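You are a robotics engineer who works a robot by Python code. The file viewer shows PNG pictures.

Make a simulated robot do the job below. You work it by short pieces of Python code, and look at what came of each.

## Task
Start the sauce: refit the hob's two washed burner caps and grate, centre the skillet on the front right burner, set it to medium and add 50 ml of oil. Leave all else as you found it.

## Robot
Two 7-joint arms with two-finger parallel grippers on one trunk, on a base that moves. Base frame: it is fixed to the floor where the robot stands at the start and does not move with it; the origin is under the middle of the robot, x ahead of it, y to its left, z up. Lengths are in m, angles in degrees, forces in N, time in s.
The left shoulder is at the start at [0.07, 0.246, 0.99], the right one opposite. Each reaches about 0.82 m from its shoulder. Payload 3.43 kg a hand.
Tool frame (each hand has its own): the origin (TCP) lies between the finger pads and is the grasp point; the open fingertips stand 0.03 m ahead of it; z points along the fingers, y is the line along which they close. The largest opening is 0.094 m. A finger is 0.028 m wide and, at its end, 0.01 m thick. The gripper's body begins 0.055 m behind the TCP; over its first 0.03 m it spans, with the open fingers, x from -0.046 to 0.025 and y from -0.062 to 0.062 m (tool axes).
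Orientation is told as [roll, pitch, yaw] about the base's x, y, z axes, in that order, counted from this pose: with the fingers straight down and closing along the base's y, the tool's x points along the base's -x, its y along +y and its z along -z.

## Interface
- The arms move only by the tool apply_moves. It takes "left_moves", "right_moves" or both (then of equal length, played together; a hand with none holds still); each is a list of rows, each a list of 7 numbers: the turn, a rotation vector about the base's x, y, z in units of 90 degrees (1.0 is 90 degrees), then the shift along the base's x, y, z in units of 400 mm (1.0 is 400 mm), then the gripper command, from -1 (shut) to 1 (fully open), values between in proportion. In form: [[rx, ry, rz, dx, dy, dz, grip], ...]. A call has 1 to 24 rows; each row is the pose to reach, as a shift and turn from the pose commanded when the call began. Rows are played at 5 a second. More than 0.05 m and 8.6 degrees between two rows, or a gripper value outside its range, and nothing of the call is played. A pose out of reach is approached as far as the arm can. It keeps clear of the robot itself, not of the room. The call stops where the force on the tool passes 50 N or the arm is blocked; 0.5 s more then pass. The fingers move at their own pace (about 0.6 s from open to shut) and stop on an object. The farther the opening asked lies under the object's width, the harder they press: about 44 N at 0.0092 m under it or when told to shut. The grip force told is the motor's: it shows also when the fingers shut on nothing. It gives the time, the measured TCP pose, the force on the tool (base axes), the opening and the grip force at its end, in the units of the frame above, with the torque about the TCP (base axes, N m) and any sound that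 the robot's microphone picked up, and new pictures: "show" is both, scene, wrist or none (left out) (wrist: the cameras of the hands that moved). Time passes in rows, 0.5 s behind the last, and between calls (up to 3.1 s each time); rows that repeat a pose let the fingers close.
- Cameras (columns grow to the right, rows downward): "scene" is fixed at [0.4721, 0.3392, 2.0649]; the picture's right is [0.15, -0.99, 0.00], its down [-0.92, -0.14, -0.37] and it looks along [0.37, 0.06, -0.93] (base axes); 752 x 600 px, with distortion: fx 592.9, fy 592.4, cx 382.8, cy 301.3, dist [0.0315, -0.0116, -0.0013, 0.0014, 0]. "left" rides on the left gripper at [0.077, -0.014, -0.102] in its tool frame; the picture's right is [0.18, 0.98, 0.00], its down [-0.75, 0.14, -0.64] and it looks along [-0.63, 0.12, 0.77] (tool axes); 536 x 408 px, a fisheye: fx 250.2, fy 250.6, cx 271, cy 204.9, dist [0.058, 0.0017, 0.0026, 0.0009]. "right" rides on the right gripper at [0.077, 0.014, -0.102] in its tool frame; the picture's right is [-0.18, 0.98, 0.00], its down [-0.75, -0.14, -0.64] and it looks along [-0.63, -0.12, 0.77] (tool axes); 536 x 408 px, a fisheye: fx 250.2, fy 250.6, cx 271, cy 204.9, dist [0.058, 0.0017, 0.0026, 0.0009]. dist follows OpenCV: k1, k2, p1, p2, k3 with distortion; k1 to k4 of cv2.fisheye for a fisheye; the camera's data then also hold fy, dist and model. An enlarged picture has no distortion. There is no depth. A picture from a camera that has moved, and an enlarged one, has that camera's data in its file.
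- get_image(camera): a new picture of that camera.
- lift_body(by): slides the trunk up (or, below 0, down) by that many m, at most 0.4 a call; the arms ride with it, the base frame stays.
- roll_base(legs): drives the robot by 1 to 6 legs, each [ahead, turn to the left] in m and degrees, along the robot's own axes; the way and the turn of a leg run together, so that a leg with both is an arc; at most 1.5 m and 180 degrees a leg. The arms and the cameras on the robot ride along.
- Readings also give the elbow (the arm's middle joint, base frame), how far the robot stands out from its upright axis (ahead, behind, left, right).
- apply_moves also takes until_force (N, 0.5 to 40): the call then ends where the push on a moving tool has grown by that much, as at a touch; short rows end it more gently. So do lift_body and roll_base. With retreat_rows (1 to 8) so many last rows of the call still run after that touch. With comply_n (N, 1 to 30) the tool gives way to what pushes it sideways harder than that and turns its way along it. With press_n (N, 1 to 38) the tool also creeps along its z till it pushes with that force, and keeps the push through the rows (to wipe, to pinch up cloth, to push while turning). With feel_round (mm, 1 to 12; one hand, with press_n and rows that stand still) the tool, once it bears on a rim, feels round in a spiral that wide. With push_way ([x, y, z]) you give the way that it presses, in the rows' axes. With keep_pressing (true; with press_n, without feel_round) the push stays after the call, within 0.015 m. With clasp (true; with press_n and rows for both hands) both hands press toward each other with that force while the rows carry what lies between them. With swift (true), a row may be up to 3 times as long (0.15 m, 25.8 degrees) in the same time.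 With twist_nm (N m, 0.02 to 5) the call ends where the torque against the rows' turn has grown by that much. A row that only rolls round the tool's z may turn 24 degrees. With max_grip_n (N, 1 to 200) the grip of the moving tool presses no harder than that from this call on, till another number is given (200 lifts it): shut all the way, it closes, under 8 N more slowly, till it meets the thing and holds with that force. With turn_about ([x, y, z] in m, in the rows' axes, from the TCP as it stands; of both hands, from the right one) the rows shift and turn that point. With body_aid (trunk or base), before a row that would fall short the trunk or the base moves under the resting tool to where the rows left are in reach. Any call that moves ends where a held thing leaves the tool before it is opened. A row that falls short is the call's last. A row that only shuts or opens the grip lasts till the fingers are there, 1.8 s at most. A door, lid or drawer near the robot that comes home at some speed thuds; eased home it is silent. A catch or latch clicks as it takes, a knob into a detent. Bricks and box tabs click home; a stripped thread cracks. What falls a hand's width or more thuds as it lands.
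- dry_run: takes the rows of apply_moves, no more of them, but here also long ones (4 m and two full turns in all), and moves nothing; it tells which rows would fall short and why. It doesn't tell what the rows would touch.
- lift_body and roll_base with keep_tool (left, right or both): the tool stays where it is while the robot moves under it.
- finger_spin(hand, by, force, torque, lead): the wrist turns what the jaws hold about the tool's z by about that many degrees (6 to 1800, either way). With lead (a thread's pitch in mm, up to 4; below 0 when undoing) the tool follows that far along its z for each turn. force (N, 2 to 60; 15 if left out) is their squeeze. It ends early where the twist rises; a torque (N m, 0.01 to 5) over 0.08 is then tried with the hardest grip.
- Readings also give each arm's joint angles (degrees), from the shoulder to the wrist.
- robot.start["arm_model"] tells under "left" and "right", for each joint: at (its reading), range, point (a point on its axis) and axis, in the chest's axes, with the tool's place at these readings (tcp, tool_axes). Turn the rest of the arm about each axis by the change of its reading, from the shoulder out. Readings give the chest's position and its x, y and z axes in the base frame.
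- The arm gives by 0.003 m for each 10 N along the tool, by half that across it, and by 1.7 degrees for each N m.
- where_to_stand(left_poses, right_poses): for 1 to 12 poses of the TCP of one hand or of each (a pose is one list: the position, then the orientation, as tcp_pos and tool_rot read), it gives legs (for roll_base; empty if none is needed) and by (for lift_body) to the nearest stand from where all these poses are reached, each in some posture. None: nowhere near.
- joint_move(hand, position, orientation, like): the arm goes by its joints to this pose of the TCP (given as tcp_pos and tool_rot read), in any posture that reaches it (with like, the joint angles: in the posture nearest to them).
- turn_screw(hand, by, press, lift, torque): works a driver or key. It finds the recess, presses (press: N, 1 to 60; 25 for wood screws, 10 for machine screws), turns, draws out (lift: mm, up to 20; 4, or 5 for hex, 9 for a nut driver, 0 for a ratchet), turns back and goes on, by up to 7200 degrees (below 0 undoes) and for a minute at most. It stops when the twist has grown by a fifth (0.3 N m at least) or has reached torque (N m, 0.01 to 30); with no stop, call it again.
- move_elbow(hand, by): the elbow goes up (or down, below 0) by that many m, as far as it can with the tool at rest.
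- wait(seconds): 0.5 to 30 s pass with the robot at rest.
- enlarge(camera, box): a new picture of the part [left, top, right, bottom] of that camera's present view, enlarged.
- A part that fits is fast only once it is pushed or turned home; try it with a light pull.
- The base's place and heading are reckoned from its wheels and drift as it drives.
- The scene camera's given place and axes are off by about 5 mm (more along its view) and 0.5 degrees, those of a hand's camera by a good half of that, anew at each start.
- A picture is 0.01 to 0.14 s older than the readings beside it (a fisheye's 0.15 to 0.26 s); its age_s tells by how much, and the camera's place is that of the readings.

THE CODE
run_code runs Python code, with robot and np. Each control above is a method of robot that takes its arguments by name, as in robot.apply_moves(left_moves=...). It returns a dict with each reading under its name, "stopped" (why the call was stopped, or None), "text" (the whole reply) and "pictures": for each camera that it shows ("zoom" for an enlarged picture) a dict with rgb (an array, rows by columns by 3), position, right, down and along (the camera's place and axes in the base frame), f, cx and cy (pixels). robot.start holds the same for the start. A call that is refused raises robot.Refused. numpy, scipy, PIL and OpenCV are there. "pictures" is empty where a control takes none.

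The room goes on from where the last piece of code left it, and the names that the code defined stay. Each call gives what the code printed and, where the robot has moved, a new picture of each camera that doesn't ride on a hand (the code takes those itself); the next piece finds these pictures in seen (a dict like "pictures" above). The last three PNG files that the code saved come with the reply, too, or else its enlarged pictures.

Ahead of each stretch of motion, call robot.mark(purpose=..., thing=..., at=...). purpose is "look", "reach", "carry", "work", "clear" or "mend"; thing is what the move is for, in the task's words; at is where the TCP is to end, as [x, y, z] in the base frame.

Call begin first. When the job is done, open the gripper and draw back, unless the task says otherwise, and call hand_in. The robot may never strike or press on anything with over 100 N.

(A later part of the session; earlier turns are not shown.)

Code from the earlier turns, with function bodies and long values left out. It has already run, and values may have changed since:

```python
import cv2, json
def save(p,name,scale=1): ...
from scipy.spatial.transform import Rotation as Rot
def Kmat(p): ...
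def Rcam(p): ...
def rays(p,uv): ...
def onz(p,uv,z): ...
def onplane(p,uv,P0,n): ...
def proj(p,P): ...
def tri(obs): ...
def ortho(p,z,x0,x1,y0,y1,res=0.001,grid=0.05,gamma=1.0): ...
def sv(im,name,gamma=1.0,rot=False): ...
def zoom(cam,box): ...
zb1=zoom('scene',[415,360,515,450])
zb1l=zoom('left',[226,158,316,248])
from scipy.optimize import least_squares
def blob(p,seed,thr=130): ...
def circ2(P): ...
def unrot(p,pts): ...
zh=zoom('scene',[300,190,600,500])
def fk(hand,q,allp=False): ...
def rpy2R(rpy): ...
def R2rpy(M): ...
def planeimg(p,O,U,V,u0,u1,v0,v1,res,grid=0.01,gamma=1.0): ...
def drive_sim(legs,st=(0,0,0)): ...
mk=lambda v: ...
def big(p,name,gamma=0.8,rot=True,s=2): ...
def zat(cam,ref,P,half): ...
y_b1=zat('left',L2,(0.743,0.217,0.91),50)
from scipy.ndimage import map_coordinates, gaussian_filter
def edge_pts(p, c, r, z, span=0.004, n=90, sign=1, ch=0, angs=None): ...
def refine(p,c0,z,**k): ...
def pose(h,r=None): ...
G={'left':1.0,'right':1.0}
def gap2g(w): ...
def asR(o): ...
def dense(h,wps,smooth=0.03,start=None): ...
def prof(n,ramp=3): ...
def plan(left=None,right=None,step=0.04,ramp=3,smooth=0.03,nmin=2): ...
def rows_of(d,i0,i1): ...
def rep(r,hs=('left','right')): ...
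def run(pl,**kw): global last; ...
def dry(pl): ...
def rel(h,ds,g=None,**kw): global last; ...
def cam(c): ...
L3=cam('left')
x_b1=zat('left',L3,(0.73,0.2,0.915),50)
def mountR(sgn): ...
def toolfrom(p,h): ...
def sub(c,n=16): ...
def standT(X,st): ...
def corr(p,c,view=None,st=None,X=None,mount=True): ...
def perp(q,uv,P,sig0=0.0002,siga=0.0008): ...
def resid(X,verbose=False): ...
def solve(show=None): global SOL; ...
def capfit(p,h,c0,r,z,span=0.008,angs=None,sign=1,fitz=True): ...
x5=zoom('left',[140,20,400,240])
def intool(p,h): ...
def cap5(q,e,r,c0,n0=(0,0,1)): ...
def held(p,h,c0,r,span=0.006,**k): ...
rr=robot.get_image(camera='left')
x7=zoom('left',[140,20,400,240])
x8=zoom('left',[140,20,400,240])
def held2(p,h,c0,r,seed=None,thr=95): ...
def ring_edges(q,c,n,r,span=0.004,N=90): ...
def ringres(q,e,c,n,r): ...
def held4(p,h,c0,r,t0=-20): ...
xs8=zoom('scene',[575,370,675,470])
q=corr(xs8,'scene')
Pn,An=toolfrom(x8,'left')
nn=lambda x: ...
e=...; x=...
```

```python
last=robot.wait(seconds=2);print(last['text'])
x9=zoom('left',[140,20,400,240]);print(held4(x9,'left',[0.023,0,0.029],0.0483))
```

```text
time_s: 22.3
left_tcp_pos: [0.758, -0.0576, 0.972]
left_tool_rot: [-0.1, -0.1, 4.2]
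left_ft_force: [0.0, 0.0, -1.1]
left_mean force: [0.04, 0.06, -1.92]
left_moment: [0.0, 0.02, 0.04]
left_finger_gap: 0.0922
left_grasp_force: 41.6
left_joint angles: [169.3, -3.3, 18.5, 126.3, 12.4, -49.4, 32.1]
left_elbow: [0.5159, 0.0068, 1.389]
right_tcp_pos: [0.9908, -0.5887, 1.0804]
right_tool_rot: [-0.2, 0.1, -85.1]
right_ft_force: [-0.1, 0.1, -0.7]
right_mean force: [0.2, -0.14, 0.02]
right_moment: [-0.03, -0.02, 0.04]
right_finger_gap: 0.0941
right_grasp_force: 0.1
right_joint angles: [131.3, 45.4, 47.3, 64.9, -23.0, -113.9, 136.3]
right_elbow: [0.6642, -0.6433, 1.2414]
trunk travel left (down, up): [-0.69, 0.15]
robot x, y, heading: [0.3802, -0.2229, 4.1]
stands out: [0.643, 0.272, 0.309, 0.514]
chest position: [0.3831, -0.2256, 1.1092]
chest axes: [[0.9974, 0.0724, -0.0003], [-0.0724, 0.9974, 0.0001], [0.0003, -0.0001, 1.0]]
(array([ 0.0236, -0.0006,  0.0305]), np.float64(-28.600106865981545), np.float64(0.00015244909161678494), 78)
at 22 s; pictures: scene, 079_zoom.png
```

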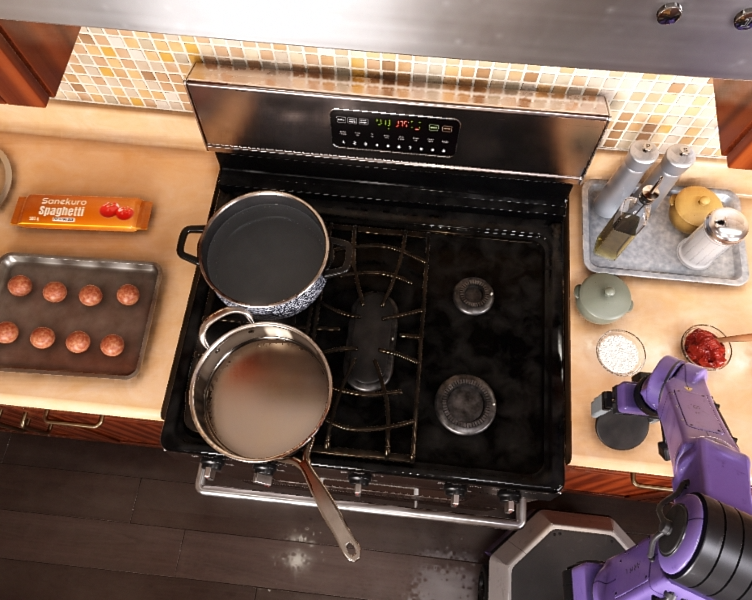

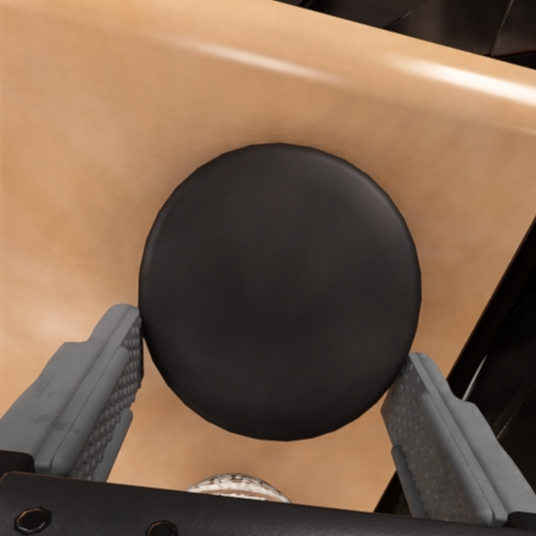

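```python
def poses(h,lst):
    P0,A0=pose(h);return {h:dict(P=np.array([l[0] for l in lst]),A=np.array([asR(l[1]) for l in lst]),g=np.array([l[2] for l in lst]),P0=P0,A0=A0)}
P0,A0=pose('left');g0=G['left'];lst=[]
for dz in (-0.006,-0.016,-0.024,-0.0272): lst.append((P0+[0,0,dz],A0,g0))
P1=lst[-1][0];lst.append((P1,A0,1.0))
Cc=P1+A0@[-0.014,0,0.03];back=A0[:,0]*[1,1,0]
for fb,fs in ((0.12,0.0),(0.38,0.05),(0.66,0.2),(0.9,0.45),(1,0.7),(1,0.9),(1,1)):
    A=Rot.from_rotvec(A0[:,1]*np.radians(28*fb)).as_matrix()@A0;lst.append((Cc+back*0.021*fs-A@[-0.014,0,0.03],A,1.0))
lst.append((lst[-1][0],lst[-1][1],g0))
print(lst[-1][0],lst[-1][1][:,2])
robot.mark(purpose='mend',thing='large burner cap',at=[float(v) for v in lst[-1][0]])
run(poses('left',lst),max_grip_n=30)
x10=zoom('left',[140,20,400,260]);sv(x10,'a.png',0.7,True);print(held4(x10,'left',[0.010,0,0.037],0.0483,-28))
sv(zoom('scene',[575,370,675,470]),'b.png',0.7)
```

```text
[ 0.7527 -0.058   0.9479] [-0.4666 -0.0358 -0.8838]
rows 13
t 26.0 stopped: None
  left [0.7513, -0.058, 0.9487] [-0.1, 27.8, 4.1] F [-0.3, 0.4, -0.2] M [-0.01, 0.01, 0.01] gap 0.0822 0.1 q [149.6, -1.4, 16.5, 108.8, 23.7, -80.9, 39.4] el [0.606, 0.0243, 1.3443]
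  | left joints allow a turn about the tool's z of: [320.0, -60.0]
  | trunk travel left (down, up): [-0.69, 0.15]
(array([0.0314, 0.0031, 0.0491]), np.float64(-27.251288058360018), np.float64(0.00013259325369746264), 64)
at 26 s; pictures: scene, a.png, b.png
```

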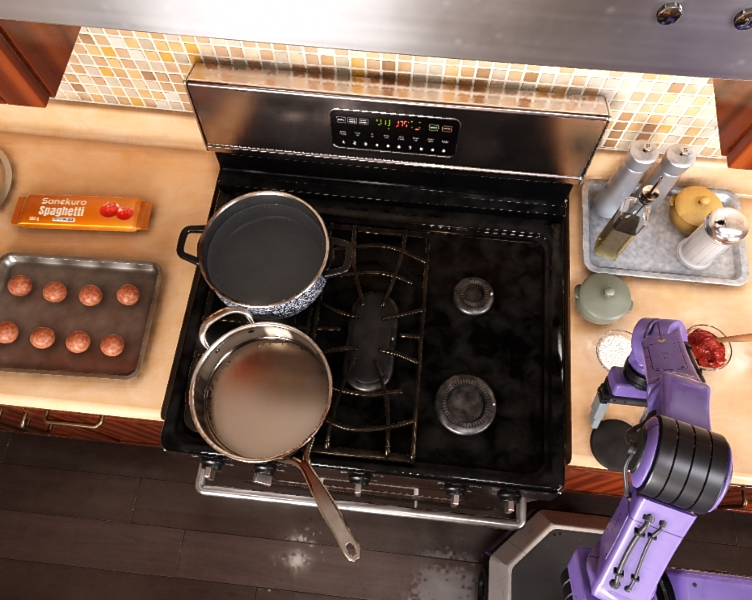

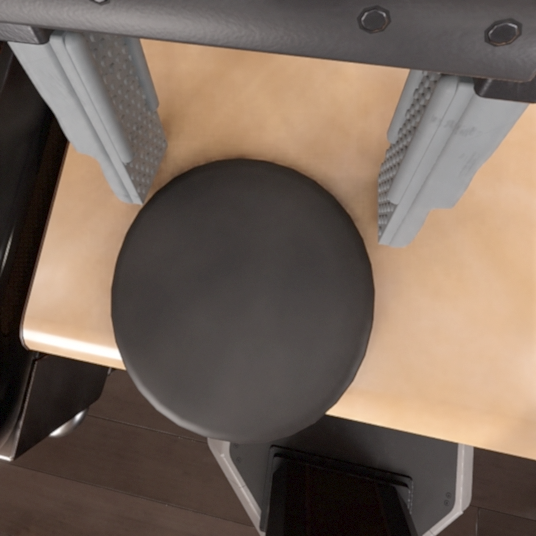

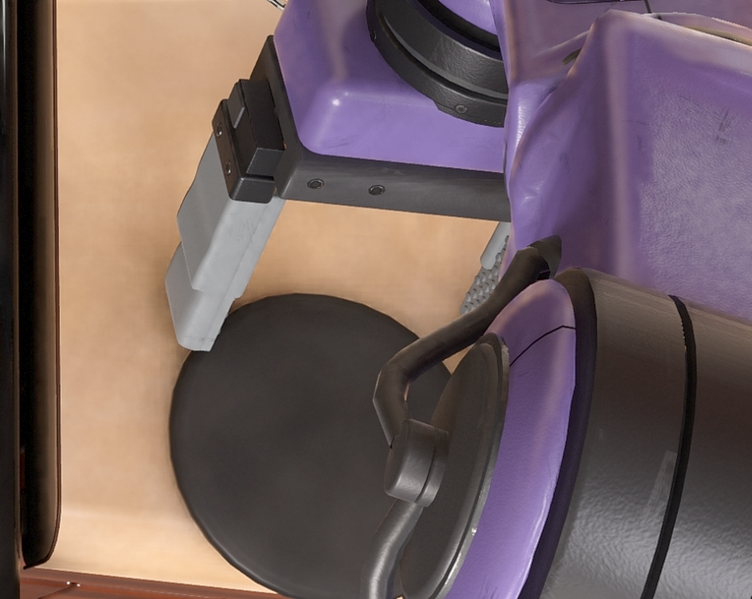

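```python
ct,_,_,_=held4(x10,'left',[0.0314,0.003,0.049],0.0483,-28);Pn,An=toolfrom(x10,'left');cap1=Pn+An@ct;print('cap',cap1)
def zscan(pa,pb,box,zs,res=0.001):
    out=[]
    for z in zs:
        a,b=[ortho(p,z,*box,res=res,grid=0,gamma=0.5).astype(float).mean(2) for p in (pa,pb)]
        a,b=[gaussian_filter(x,1.2)-gaussian_filter(x,7) for x in (a,b)];out.append((a*b).sum()/np.sqrt((a*a).sum()*(b*b).sum()))
    return zs[int(np.argmax(out))],max(out)
zhc=corr(zh,'scene');yb1c=corr(y_b1,'left','L2',1);xb1c=corr(x_b1,'left','L3',1)
print('floor',zscan(zhc,yb1c,(0.655,0.76,0.11,0.15),np.arange(0.87,0.92,0.001)),zscan(corr(zb1,'scene'),corr(zb1l,'left','L1',0),(0.655,0.668,0.17,0.29),np.arange(0.87,0.92,0.001)))
i1=SOL['i1'];print('igniter foot',onplane(xb1c,[(726-536,281)],i1,(0,1,0)))
sk=np.array([(175,300),(200,190),(270,120),(370,96),(470,118),(550,190),(582,300),(555,405),(480,478),(385,503),(280,478),(203,405)])
for z in (0.9,0.905,0.91):print(circ2(onz(corr(zb1,'scene'),sk,z)))
L10=cam('left');big(L10,'a.png',0.5)
x11=zat('left',L10,(0.68,0.06,0.91),75);sv(x11,'b.png',0.45,True)
sv(ortho(zhc,0.914,0.58,0.85,-0.12,0.35,res=0.0004,gamma=0.45,grid=0.02),'c.png')
```

```text
cap [ 0.7012 -0.0582  0.92  ]
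floor (np.float64(0.92), np.float64(0.07301539961752684)) (np.float64(0.884), np.float64(0.5155410253877211))
igniter foot [0.7402 0.172  0.9123]
(array([0.7333, 0.2245, 0.0603]), np.float64(0.0006229249095299205))
(array([0.7322, 0.225 , 0.06  ]), np.float64(0.000620653295368586))
(array([0.7311, 0.2255, 0.0598]), np.float64(0.0006183814492223098))
at 26 s; pictures: a.png, b.png, c.png
```

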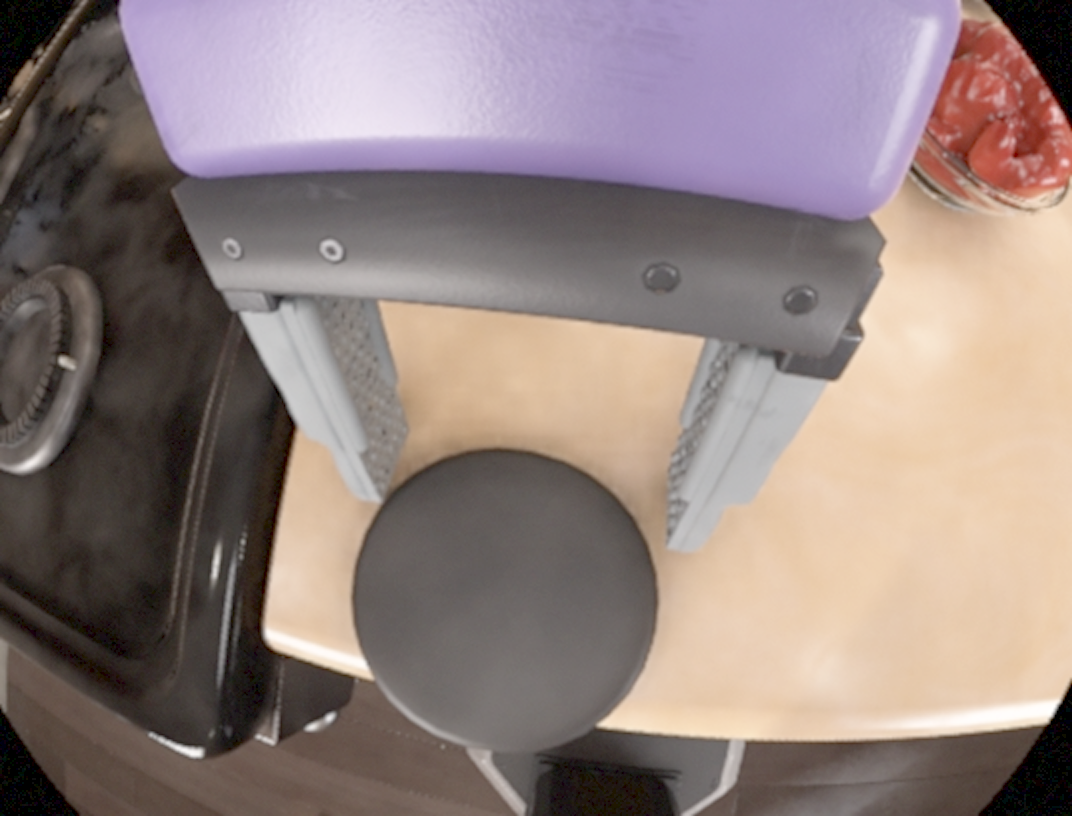

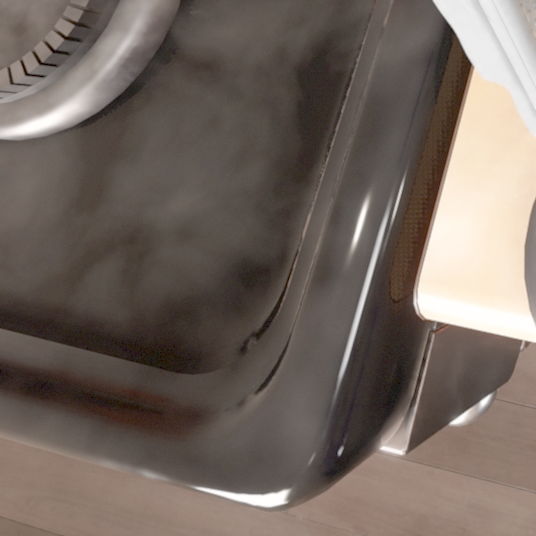

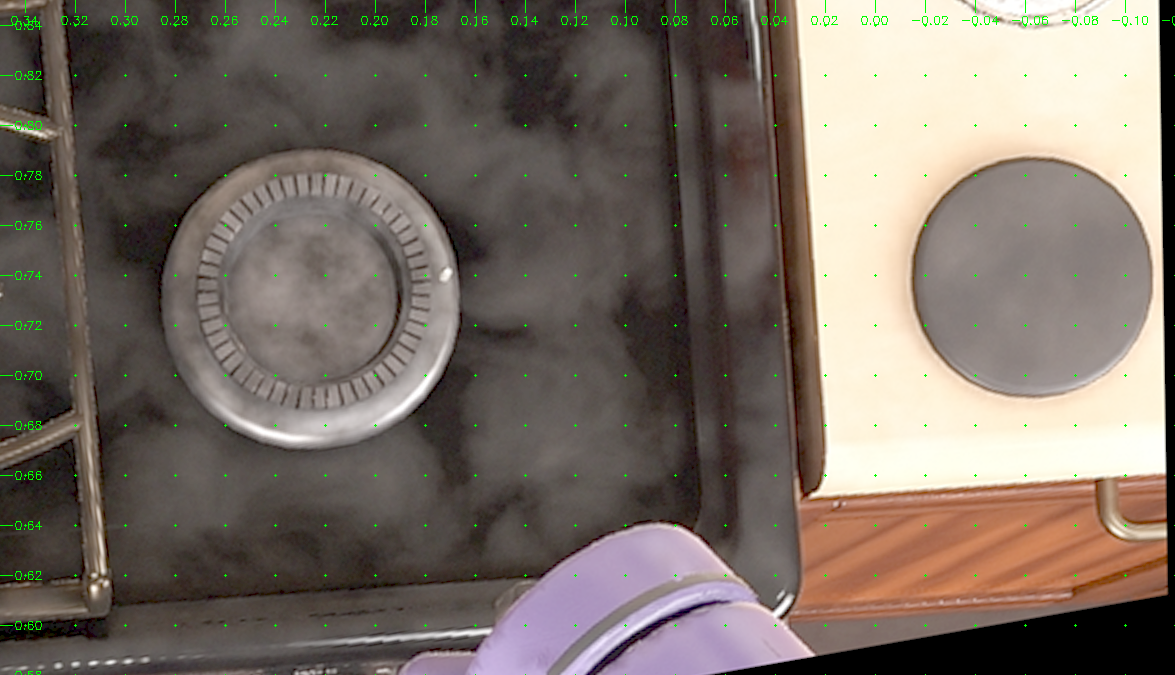

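```python
q=corr(x10,'left');print('edge',onz(q,unrot(x10,[(30,350),(120,368),(330,415),(530,456)]),0.910))
q=corr(L3,'left','L3',1);print('edge',onz(q,unrot(L3,[(120,396),(147,407)]),0.908))
robot.mark(purpose='work',thing='large burner cap',at=[0.735,-0.059,0.948])
b=-np.array([np.cos(np.radians(4)),np.sin(np.radians(4)),0])
r=rel('left',[b*s+[0,0.003*min(1,s/0.006),0] for s in (0.002,0.005,0.008,0.011,0.012)])
x12=zoom('left',[140,20,400,260]);sv(x12,'a.png',0.7,True);ct,t,_,_=held4(x12,'left',[0.025,0,0.045],0.0483,-28);Pn,An=toolfrom(x12,'left');cap1=Pn+An@ct;print(ct,t,cap1)
```

```text
edge [[ 0.6577  0.0179  0.91  ]
 [ 0.6608 -0.0193  0.91  ]
 [ 0.6659 -0.0991  0.91  ]
 [ 0.6713 -0.1665  0.91  ]]
edge [[ 0.657   0.012   0.908 ]
 [ 0.6587 -0.0093  0.908 ]]
t 27.4 stopped: None
  left [0.7416, -0.0567, 0.9492] [-0.1, 27.8, 4.1] F [-0.1, -0.3, 0.0] M [0.0, -0.02, -0.02] gap 0.0822 0.0 q [151.4, -0.9, 16.7, 111.8, 23.3, -79.4, 38.9] el [0.6013, 0.0272, 1.3489]
  | left joints allow a turn about the tool's z of: [320.0, -60.0]
  | trunk travel left (down, up): [-0.69, 0.15]
[0.021  0.0001 0.0444] -26.950478838912918 [ 0.7018 -0.059   0.9202]
at 27 s; pictures: scene, a.png
```

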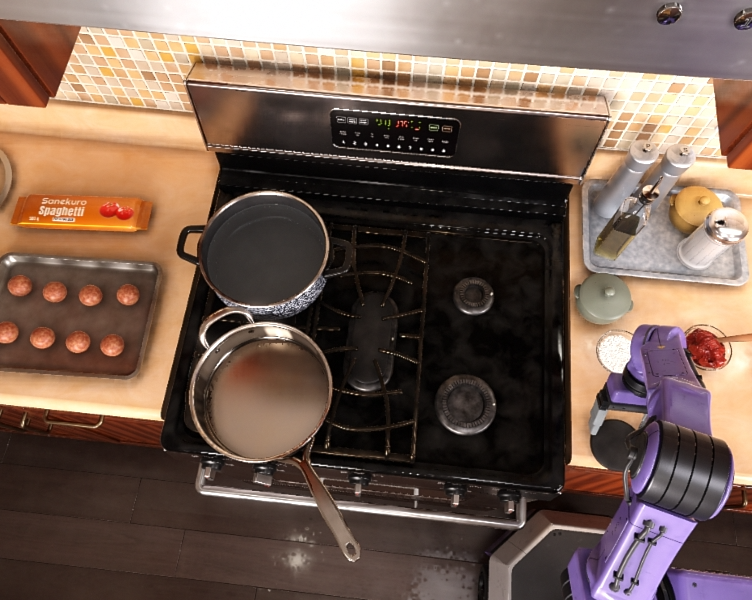

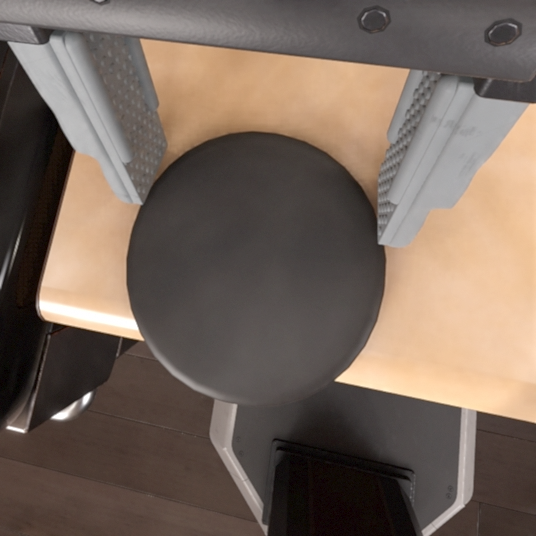

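```python
r=rel('left',[b*s for s in (0.003,0.006,0.009,0.012,0.0135,0.014)])
x12=zoom('left',[140,20,400,260]);sv(x12,'a.png',0.7,True);ct,t,_,_=held4(x12,'left',[0.018,0,0.043],0.0483,-28);Pn,An=toolfrom(x12,'left');cap1=Pn+An@ct;print(ct,t,cap1)
pl=plan(left=[([0.755,-0.075,1.0],[0,20,2]),([0.778,-0.30,1.02],[0,0,-20]),([0.778,-0.373,0.985],[0,0,-25])]);dry(pl)
```

```text
t 28.9 stopped: None
  left [0.7287, -0.0566, 0.9485] [-0.1, 27.5, 4.2] F [2.5, 0.5, 4.2] M [0.03, 0.0, -0.02] gap 0.0824 0.7 q [153.2, -0.6, 17.0, 114.7, 23.0, -77.9, 38.6] el [0.5912, 0.0252, 1.3534]
  | left joints allow a turn about the tool's z of: [320.0, -60.0]
  | trunk travel left (down, up): [-0.69, 0.15]
[ 0.0145 -0.0003  0.0418] -27.917065862610816 [ 0.6958 -0.0593  0.9194]
rows 13 every row is in reach
at 29 s; pictures: scene, a.png
```

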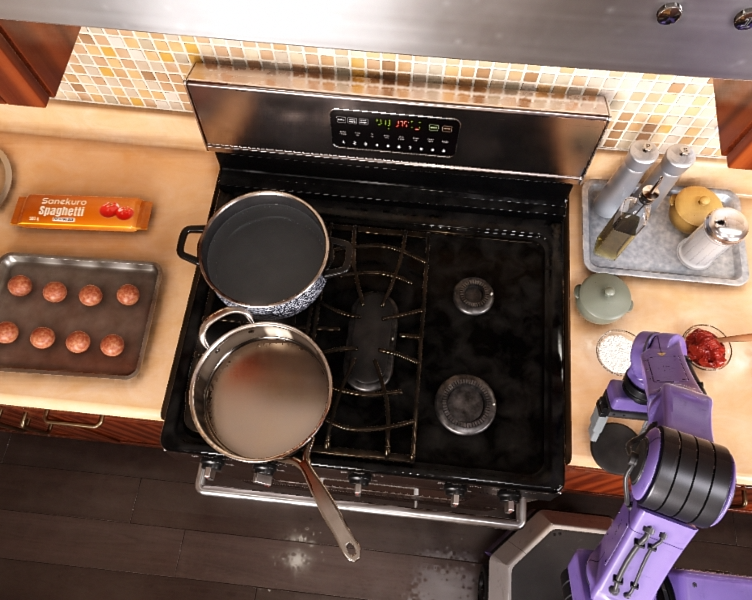

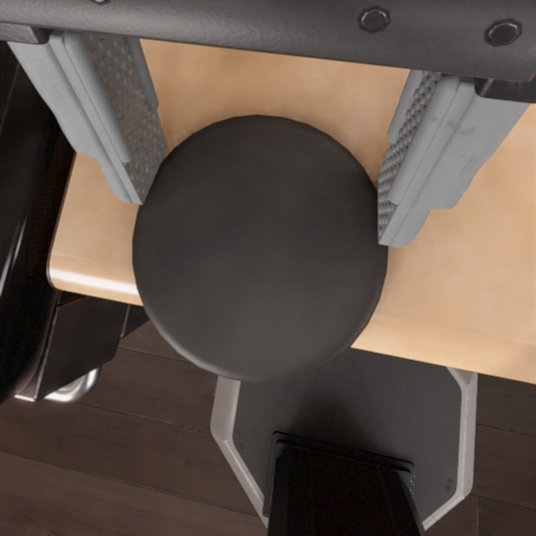

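```python
def prof(n,ramp=3):
    a=np.minimum(1,np.arange(1,n+1)/(ramp+0.));e=np.minimum(1,(np.arange(n,0,-1)-0.5)/(ramp+0.5))**1.5
    v=np.minimum(a,e);return np.cumsum(v)/v.sum(),v.sum()/v.max()
c2=SOL['c2']
robot.mark(purpose='reach',thing='small burner cap',at=[float(c2[0]),float(c2[1]),0.9455])
pl=plan(left=[([0.752,-0.07,0.99],[0,22,3]),([0.776,-0.31,1.005],[0,2,-8]),([c2[0],c2[1],0.975],[0,0,-10])]);run(pl)
L5=cam('left');x13=zoom('left',[140,20,400,260]);sv(x13,'a.png',0.7,True)
ct,t,res,n=held4(x13,'left',[0,0,0.055],0.0309,0);Pn,An=toolfrom(x13,'left');print(ct,t,res,n,Pn+An@ct)
x14=zat('left',L5,(0.696,-0.059,0.92),40);sv(x14,'b.png',0.55,True)
```

```text
rows 13
t 33.1 stopped: None
  left [0.775, -0.3751, 0.9761] [0.4, 0.6, -10.0] F [-1.3, 0.1, 0.9] M [0.04, -0.02, -0.01] gap 0.0819 0.1 q [115.9, -14.6, 75.5, 75.4, -31.2, -93.5, 97.0] el [0.6894, -0.0558, 1.2208]
  | left joints allow a turn about the tool's z of: [310.0, -50.0]
  | trunk travel left (down, up): [-0.69, 0.15]
[-0.0019 -0.0014  0.0556] -1.5900448583085411 9.571726991546296e-05 90 [ 0.7781 -0.3769  0.9187]
Traceback (most recent call last):
  File "code32", line 10, in <module>
    x14=zat('left',L5,(0.696,-0.059,0.92),40);sv(x14,'b.png',0.55,True)
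  File "code14", line 5, in zat
    return zoom(cam,[int(round(x)) for x in b])
  File "code2", line 70, in zoom
    return robot.enlarge(camera=cam,box=box)['pictures']['zoom']
           ~~~~~~~~~~~~~^^^^^^^^^^^^^^^^^^^^
Refused: 550 is not a number from 0 to 536
at 33 s; pictures: scene, a.png
```

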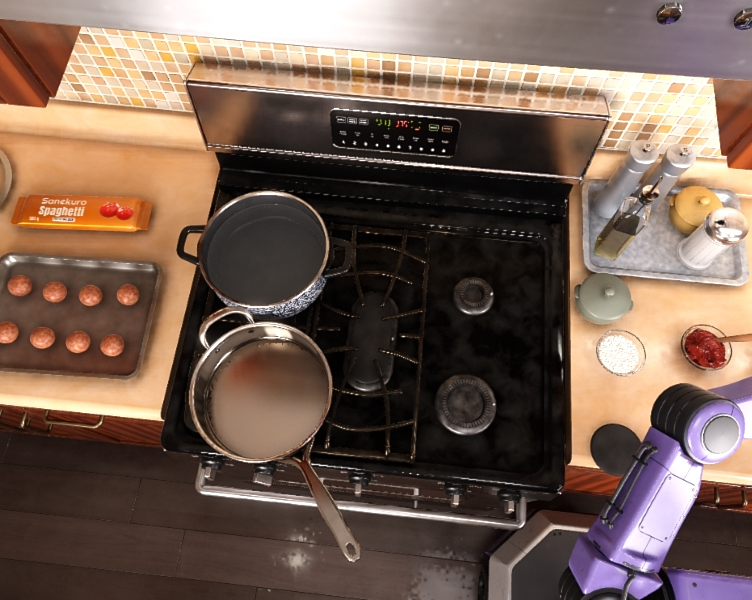

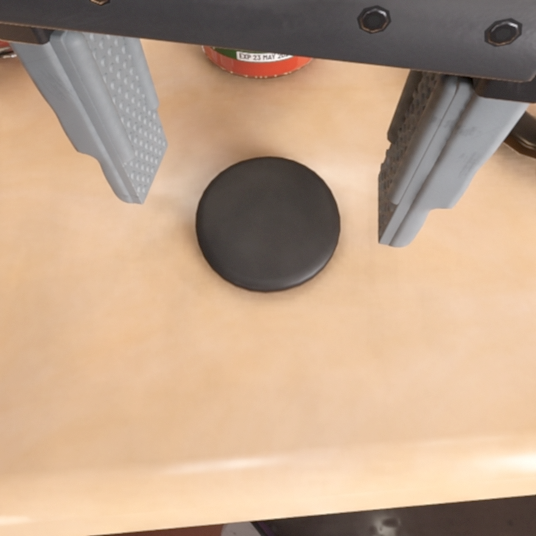

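```python
P0,A0=pose('left');tg=P0+An@ct+[0,0,0.0256];print(tg)
pl=plan(left=[(tg,[0,0,-10])],step=0.012,ramp=2);d=pl['left']
def addrow(pl,h,g,n=1):
    for hh,d in pl.items():
        for i in range(n):
            d['P']=np.vstack([d['P'],d['P'][-1]]);d['A']=np.concatenate([d['A'],d['A'][-1:]]);d['g']=np.r_[d['g'],g if hh==h else d['g'][-1]]
    return pl
run(addrow(pl,'left',gap2g(0.05)),max_grip_n=30)
x15=zoom('left',[140,20,400,260]);sv(x15,'a.png',0.7,True);print(held4(x15,'left',[0,0,0.0255],0.0309,0))
```

```text
[ 0.7762 -0.3763  0.9461]
rows 6
t 35.2 stopped: None
  left [0.7769, -0.3751, 0.9437] [-0.3, 0.0, -10.1] F [-1.0, 0.2, 0.2] M [0.04, -0.07, -0.02] gap 0.0602 26.2 q [113.9, -15.1, 72.8, 76.7, -35.3, -88.1, 95.8] el [0.6941, -0.0585, 1.214]
  | left joints allow a turn about the tool's z of: [300.0, -60.0]
  | trunk travel left (down, up): [-0.69, 0.15]
(array([ 0.    , -0.0005,  0.0248]), np.float64(-0.8180651756115661), np.float64(8.891762439592558e-05), 63)
at 35 s; pictures: scene, a.png
```

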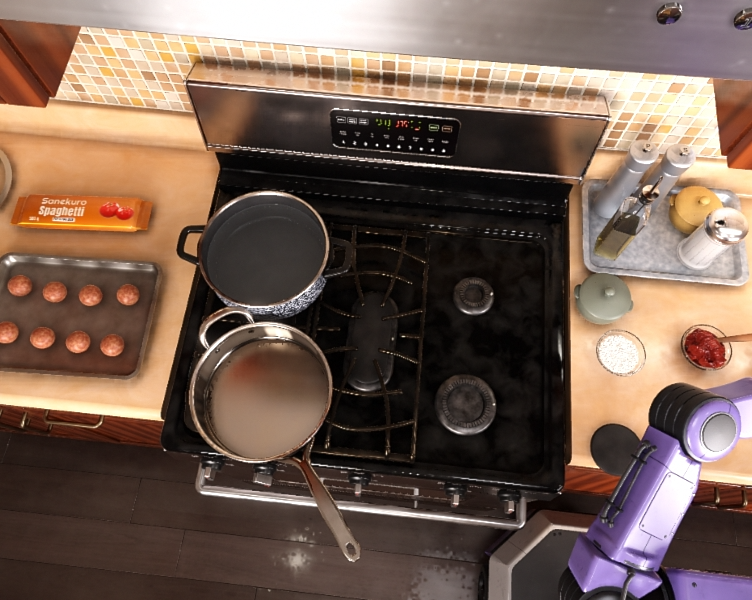

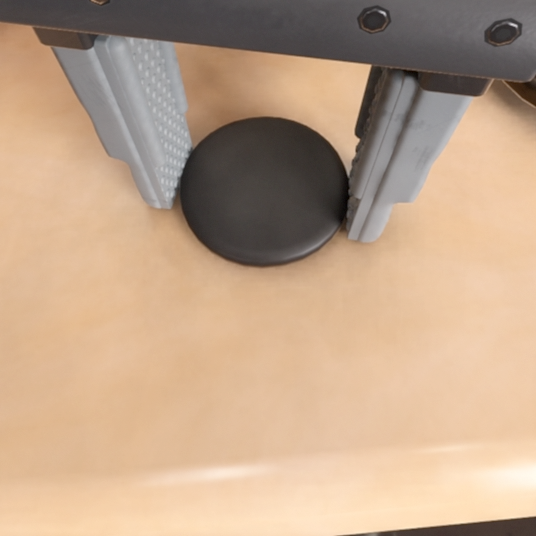

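```python
b2=SOL['b2'];robot.mark(purpose='carry',thing='small burner cap',at=[float(b2[0]),float(b2[1]),0.948])
pl=plan(left=[([0.777,-0.372,0.995],[0,0,-8]),([0.775,-0.06,1.015],[0,0,20]),([0.82,0.10,1.01],[0,0,38]),([b2[0]-0.01,b2[1]-0.01,0.995],[0,0,50]),([b2[0],b2[1],0.978],[0,0,50])],step=0.045);dry(pl);run(pl)
L6=cam('left');x16=zoom('left',[200,70,350,220]);sv(x16,'a.png',0.5,True);big(L6,'b.png',0.55)
```

```text
rows 20 every row is in reach
rows 20
t 39.6 stopped: None
  left [0.9622, 0.2373, 0.98] [0.0, 0.0, 49.7] F [1.1, -0.1, -1.1] M [-0.02, 0.0, 0.0] gap 0.0602 26.6 q [116.0, 45.6, 53.2, 60.1, -34.2, -101.7, 84.6] el [0.6265, 0.2302, 1.1914]
  | left joints allow a turn about the tool's z of: [270.0, -120.0]
  | trunk travel left (down, up): [-0.69, 0.15]
at 40 s; pictures: scene, a.png, b.png
```

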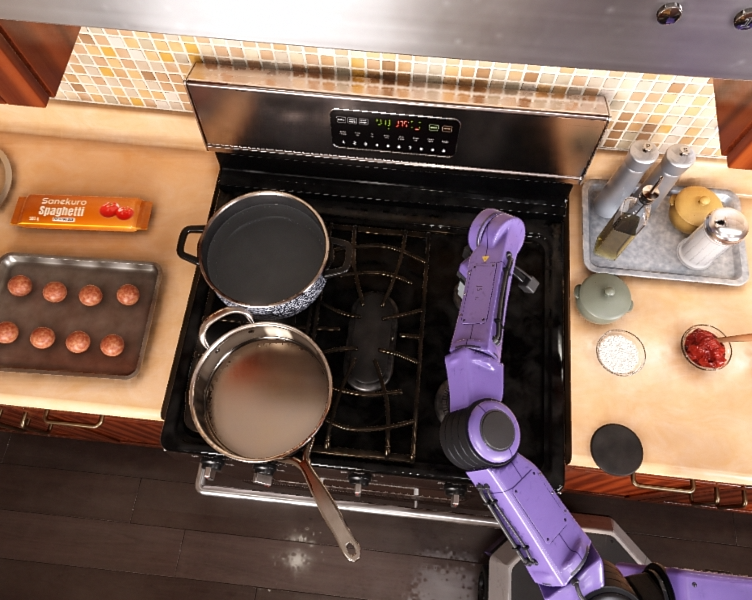

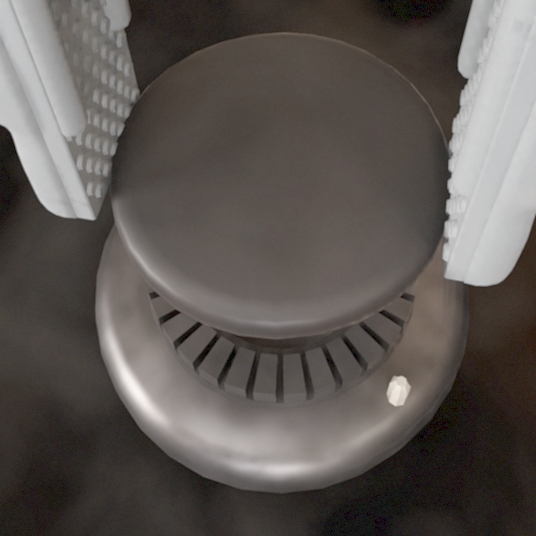

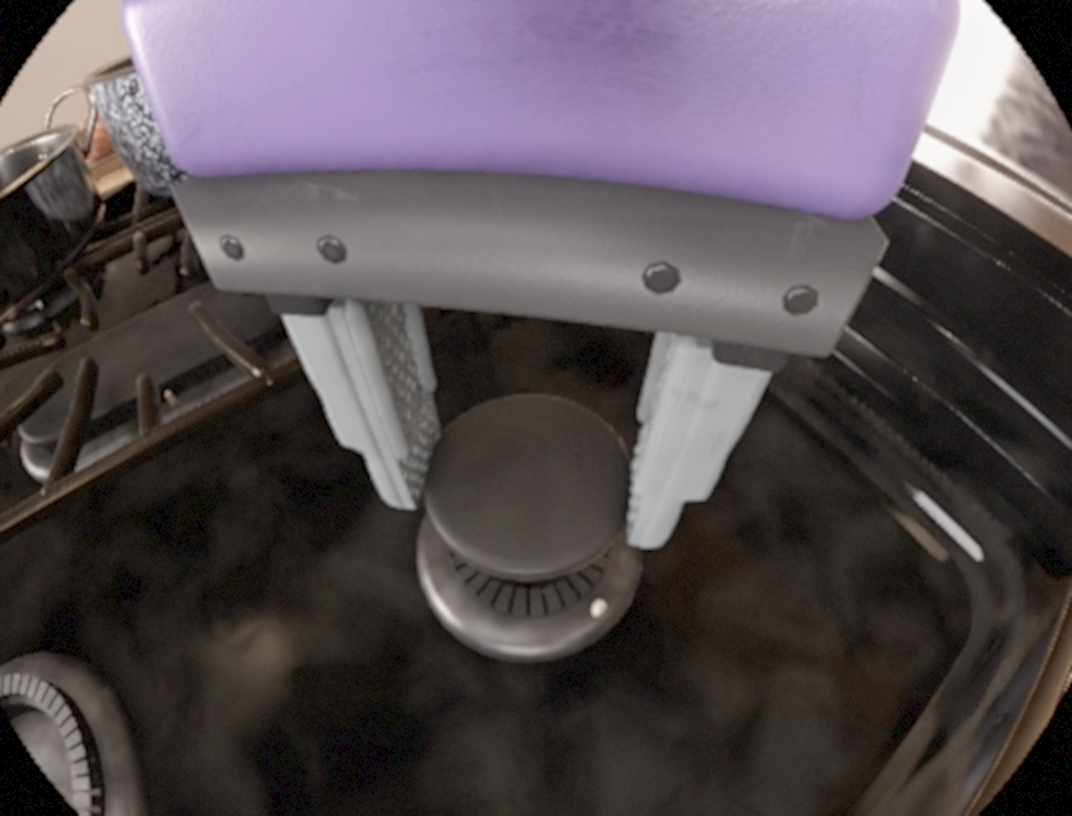

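```python
def overlay(q,circles,name,gamma=0.5,rot=True,s=2,pts=()):
    im=cv2.resize((255*(q['rgb']/255.)**gamma).astype(np.uint8),None,fx=s,fy=s,interpolation=cv2.INTER_CUBIC)
    for c,r,col in circles:
        a=np.linspace(0,2*np.pi,60,endpoint=False);uv=proj(q,np.c_[c[0]+r*np.cos(a),c[1]+r*np.sin(a),np.full(60,c[2])])
        for u in (uv+0.5)*s-0.5: cv2.circle(im,(int(round(u[0])),int(round(u[1]))),1,col,-1)
    for P in pts:
        u=(proj(q,P)+0.5)*s-0.5;cv2.circle(im,(int(round(u[0])),int(round(u[1]))),3,(0,255,255),-1)
    sv(im,name,1.0,rot)
q=corr(x16,'left');Pn,An=toolfrom(x16,'left');cc=Pn+An@[0,-0.0005,0.0248]
e=unrot(x16,[(152,294),(160,322),(176,346),(197,366),(222,381),(250,390),(279,392),(309,388),(337,378),(362,363),(385,344),(403,321),(413,296)])
print(Pn,cc,circ2(onz(q,e,0.9202)),onz(q,unrot(x16,[(402,381)]),0.9213),SOL['i2'],b2)
overlay(q,[(b2[:3],0.0297,(0,255,0)),(cc,0.0309,(255,0,0))],'a.png')
```

```text
[0.9634 0.239  0.9792] [0.9638 0.2387 0.9544] (array([0.9634, 0.2384, 0.0288]), np.float64(0.00023647506876613156)) [0.9699 0.2032 0.9213] [0.9667 0.2004 0.9213] [0.9611 0.2363 0.9202 0.0297]
at 40 s; pictures: a.png
```

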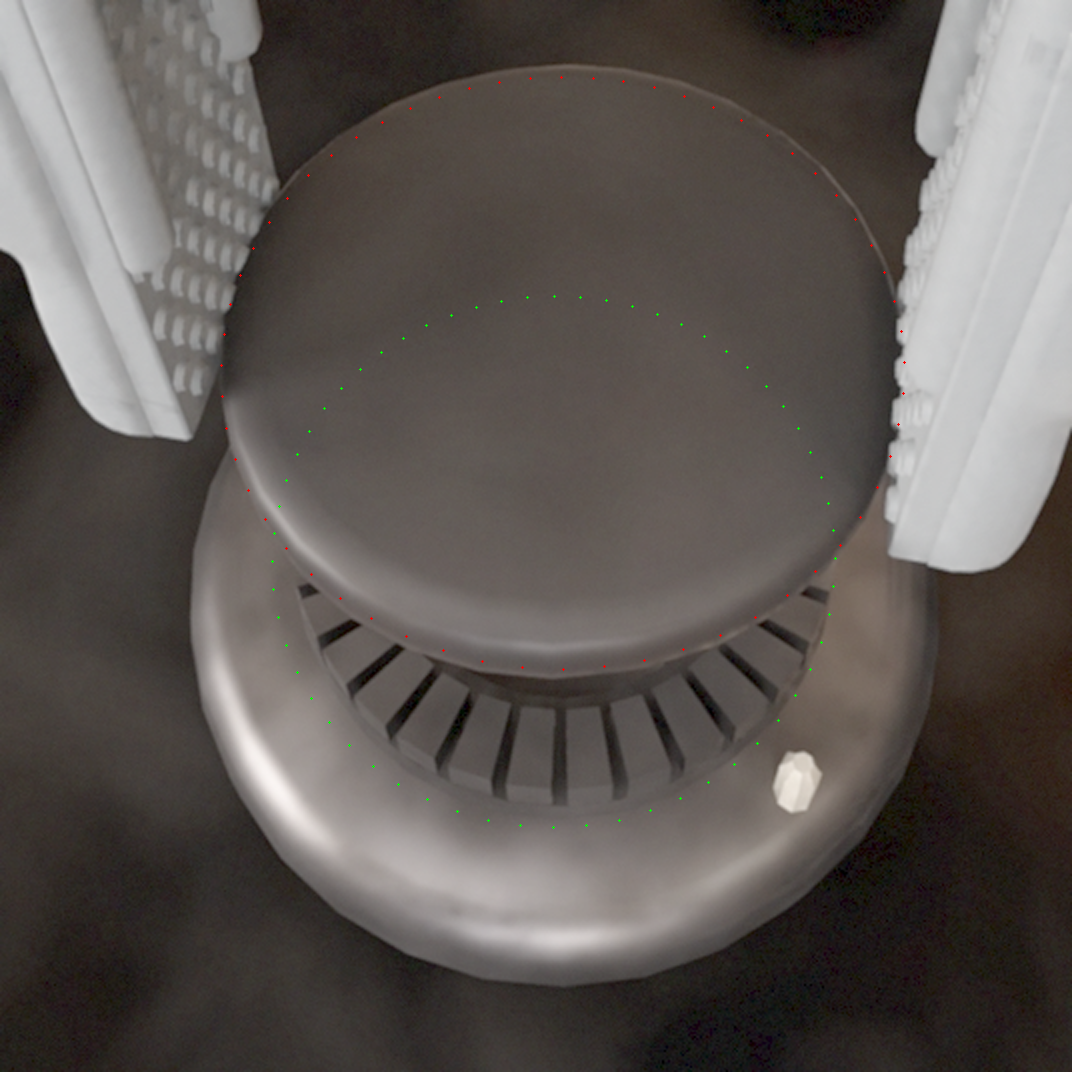

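```python
zs_=[-0.008,-0.016,-0.022]+list(-0.022-0.0012*np.arange(1,15))
r=rel('left',[(0,0,z) for z in zs_],until_force=3)
x17=zoom('left',[200,70,350,220]);q=corr(x17,'left');Pn,An=toolfrom(x17,'left');cc=Pn+An@[0,-0.0005,0.0248];print(cc)
overlay(q,[(cc,0.0309,(255,0,0)),((cc[0],cc[1],0.906),0.0427,(0,255,0))],'a.png')
```

```text
t 42.9 stopped: stopped in row 13 (left hand): the force on the tool changed by as much as was asked; the commanded pose now lies on the row's line, as far along as the tool got
  left [0.9624, 0.238, 0.9484] [0.0, 0.0, 49.7] F [-0.2, 0.3, -0.1] M [0.02, -0.05, -0.01] gap 0.0602 26.6 q [113.7, 45.9, 52.0, 61.4, -36.4, -96.6, 82.9] el [0.629, 0.2302, 1.18]
  | left joints allow a turn about the tool's z of: [270.0, -130.0]
  | trunk travel left (down, up): [-0.69, 0.15]
  | stopped in row 13 (left hand): the force on the tool changed by as much as was asked; the commanded pose now lies on the row's line, as far along as the tool got
[0.9624 0.2359 0.9235]
at 43 s; pictures: scene, a.png
```

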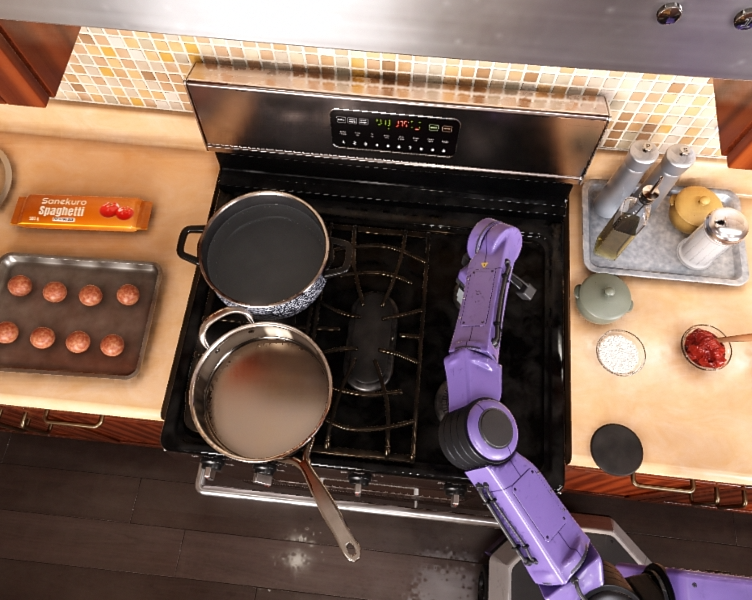

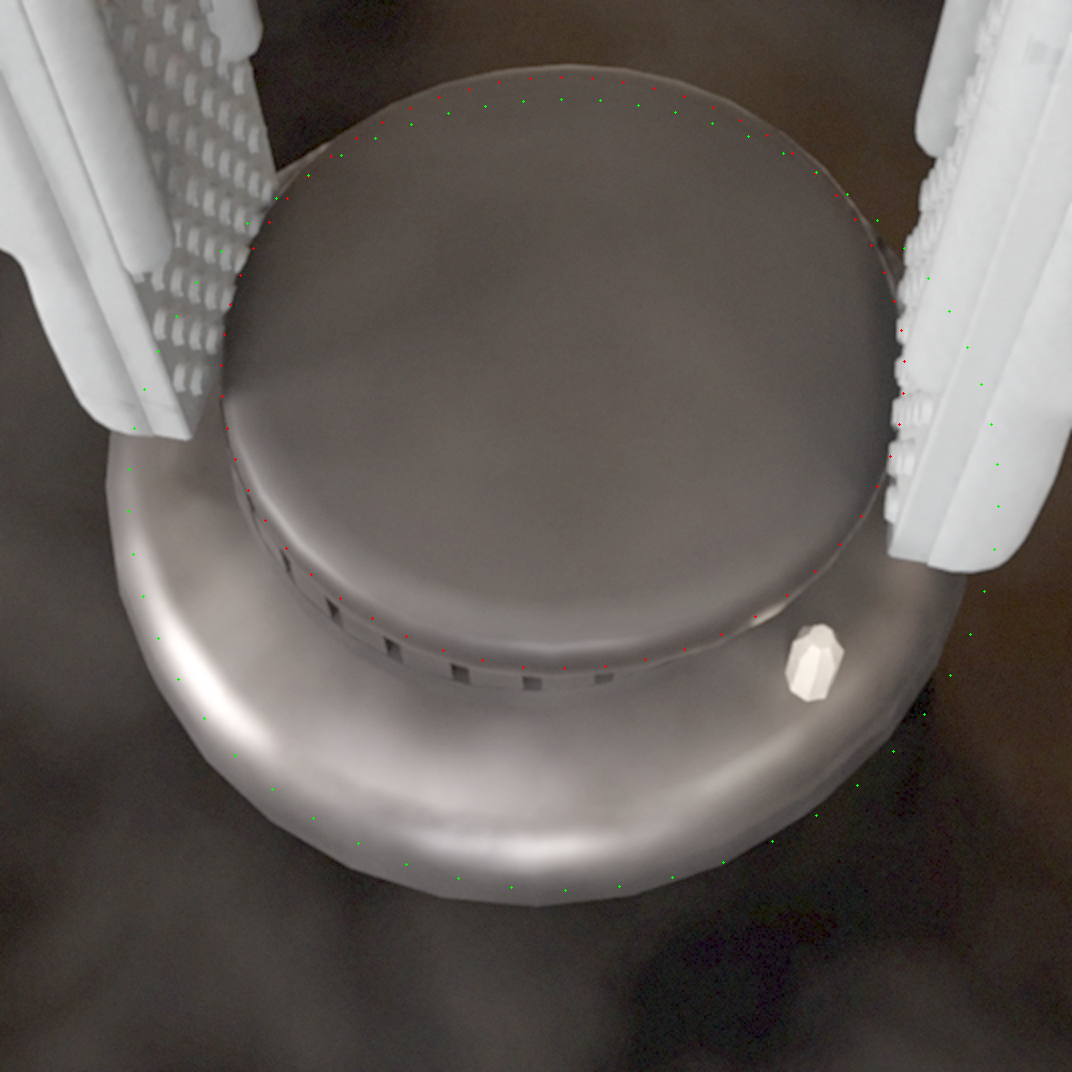

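```python
s16=unrot(x16,np.array([(228,446),(203,510),(191,600),(203,705),(245,810),(325,902),(432,962),(560,986),(690,962),(800,895),(885,805),(928,700),(937,620)])/2)
s17=unrot(x17,np.array([(108,440),(106,490),(120,590),(155,680),(205,757),(280,825),(380,875),(540,906),(700,876),(800,820),(893,735),(945,645),(966,580)])/2)
cb17=unrot(x17,np.array([(238,500),(285,578),(340,634),(400,670),(465,692),(535,703),(610,697)])/2)
for p,s in ((x16,s16),(x17,s17)):
    q=intool(p,'left');Pn,An=toolfrom(p,'left')
    for z in (0.903,0.906,0.909): print(z,Pn[2]-z,circ2(onz(q,s,Pn[2]-z)))
q=intool(x17,'left');print(circ2(onz(q,cb17,0.036)))
print(onz(q,unrot(x17,[(410,318)]),0.027),onz(intool(x16,'left'),unrot(x16,[(402,381)]),0.0582))
print(R2rpy(toolfrom(x16,'left')[1]),R2rpy(toolfrom(x17,'left')[1]))
```

```text
0.903 0.07618741917821203 (array([-0.0002, -0.0003,  0.0431]), np.float64(0.00020249918709252385))
0.906 0.07318741917821203 (array([ 0.0011, -0.0005,  0.0424]), np.float64(0.0001997699945747028))
0.909 0.07018741917821203 (array([ 0.0024, -0.0008,  0.0416]), np.float64(0.0001970185402281749))
0.903 0.04528822336387517 (array([-0.    ,  0.0017,  0.0434]), np.float64(0.00011381444106736693))
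0.906 0.042288223363875166 (array([0.0015, 0.0013, 0.0425]), np.float64(0.00011088694310015107))
0.909 0.03928822336387516 (array([0.0031, 0.001 , 0.0416]), np.float64(0.00010797654290322506))
(array([-0.0022,  0.0007,  0.032 ]), np.float64(7.771547228007519e-05))
[ 0.0233 -0.026   0.027 ] [ 0.023  -0.0282  0.0582]
[-0.0334 -0.0712 49.6067] [-0.0071 -0.1412 49.5546]
at 43 s; pictures: none, as the robot has not moved
```

```python
Pn,An=toolfrom(x17,'left');dv=An@[0.0007,0.002,0]
r=rel('left',[(dv[0]*.5,dv[1]*.5,0.0003),(dv[0],dv[1],0.0002)]+[(dv[0],dv[1],-0.0008*i) for i in range(1,9)],until_force=5)
x18=zoom('left',[200,70,350,220]);q=corr(x18,'left');Pn,An=toolfrom(x18,'left');cc=Pn+An@[0,-0.0005,0.0248];print(cc)
overlay(q,[(cc,0.0309,(255,0,0)),((cc[0],cc[1],0.9045),0.043,(0,255,0))],'a.png')
q=intool(x18,'left');e=edge_pts(q,(0,0),0.043,0.043,span=0.004,sign=-1,angs=np.arange(-60,70,5));print(circ2(onz(q,e,0.043)))
q=intool(x17,'left');e=edge_pts(q,(0,0),0.043,0.043,span=0.004,sign=-1,angs=np.arange(-60,70,5));print(circ2(onz(q,e,0.043)))
```

```text
t 44.8 stopped: stopped in row 7 (left hand): the force on the tool changed by as much as was asked; the commanded pose now lies on the row's line, as far along as the tool got
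  left [0.9606, 0.237, 0.9489] [-0.1, -0.1, 49.6] F [0.5, -0.4, 0.3] M [-0.02, 0.01, 0.05] gap 0.0602 26.6 q [114.1, 46.2, 51.6, 62.1, -36.5, -96.4, 83.0] el [0.6263, 0.2355, 1.1839]
  | left joints allow a turn about the tool's z of: [270.0, -130.0]
  | trunk travel left (down, up): [-0.69, 0.15]
  | stopped in row 7 (left hand): the force on the tool changed by as much as was asked; the commanded pose now lies on the row's line, as far along as the tool got
[0.961  0.235  0.9242]
(array([-0.0021, -0.001 ,  0.0431]), np.float64(0.0011320340338291865))
(array([-0.0006,  0.001 ,  0.0432]), np.float64(0.0010983981881018921))
at 45 s; pictures: scene, a.png
```

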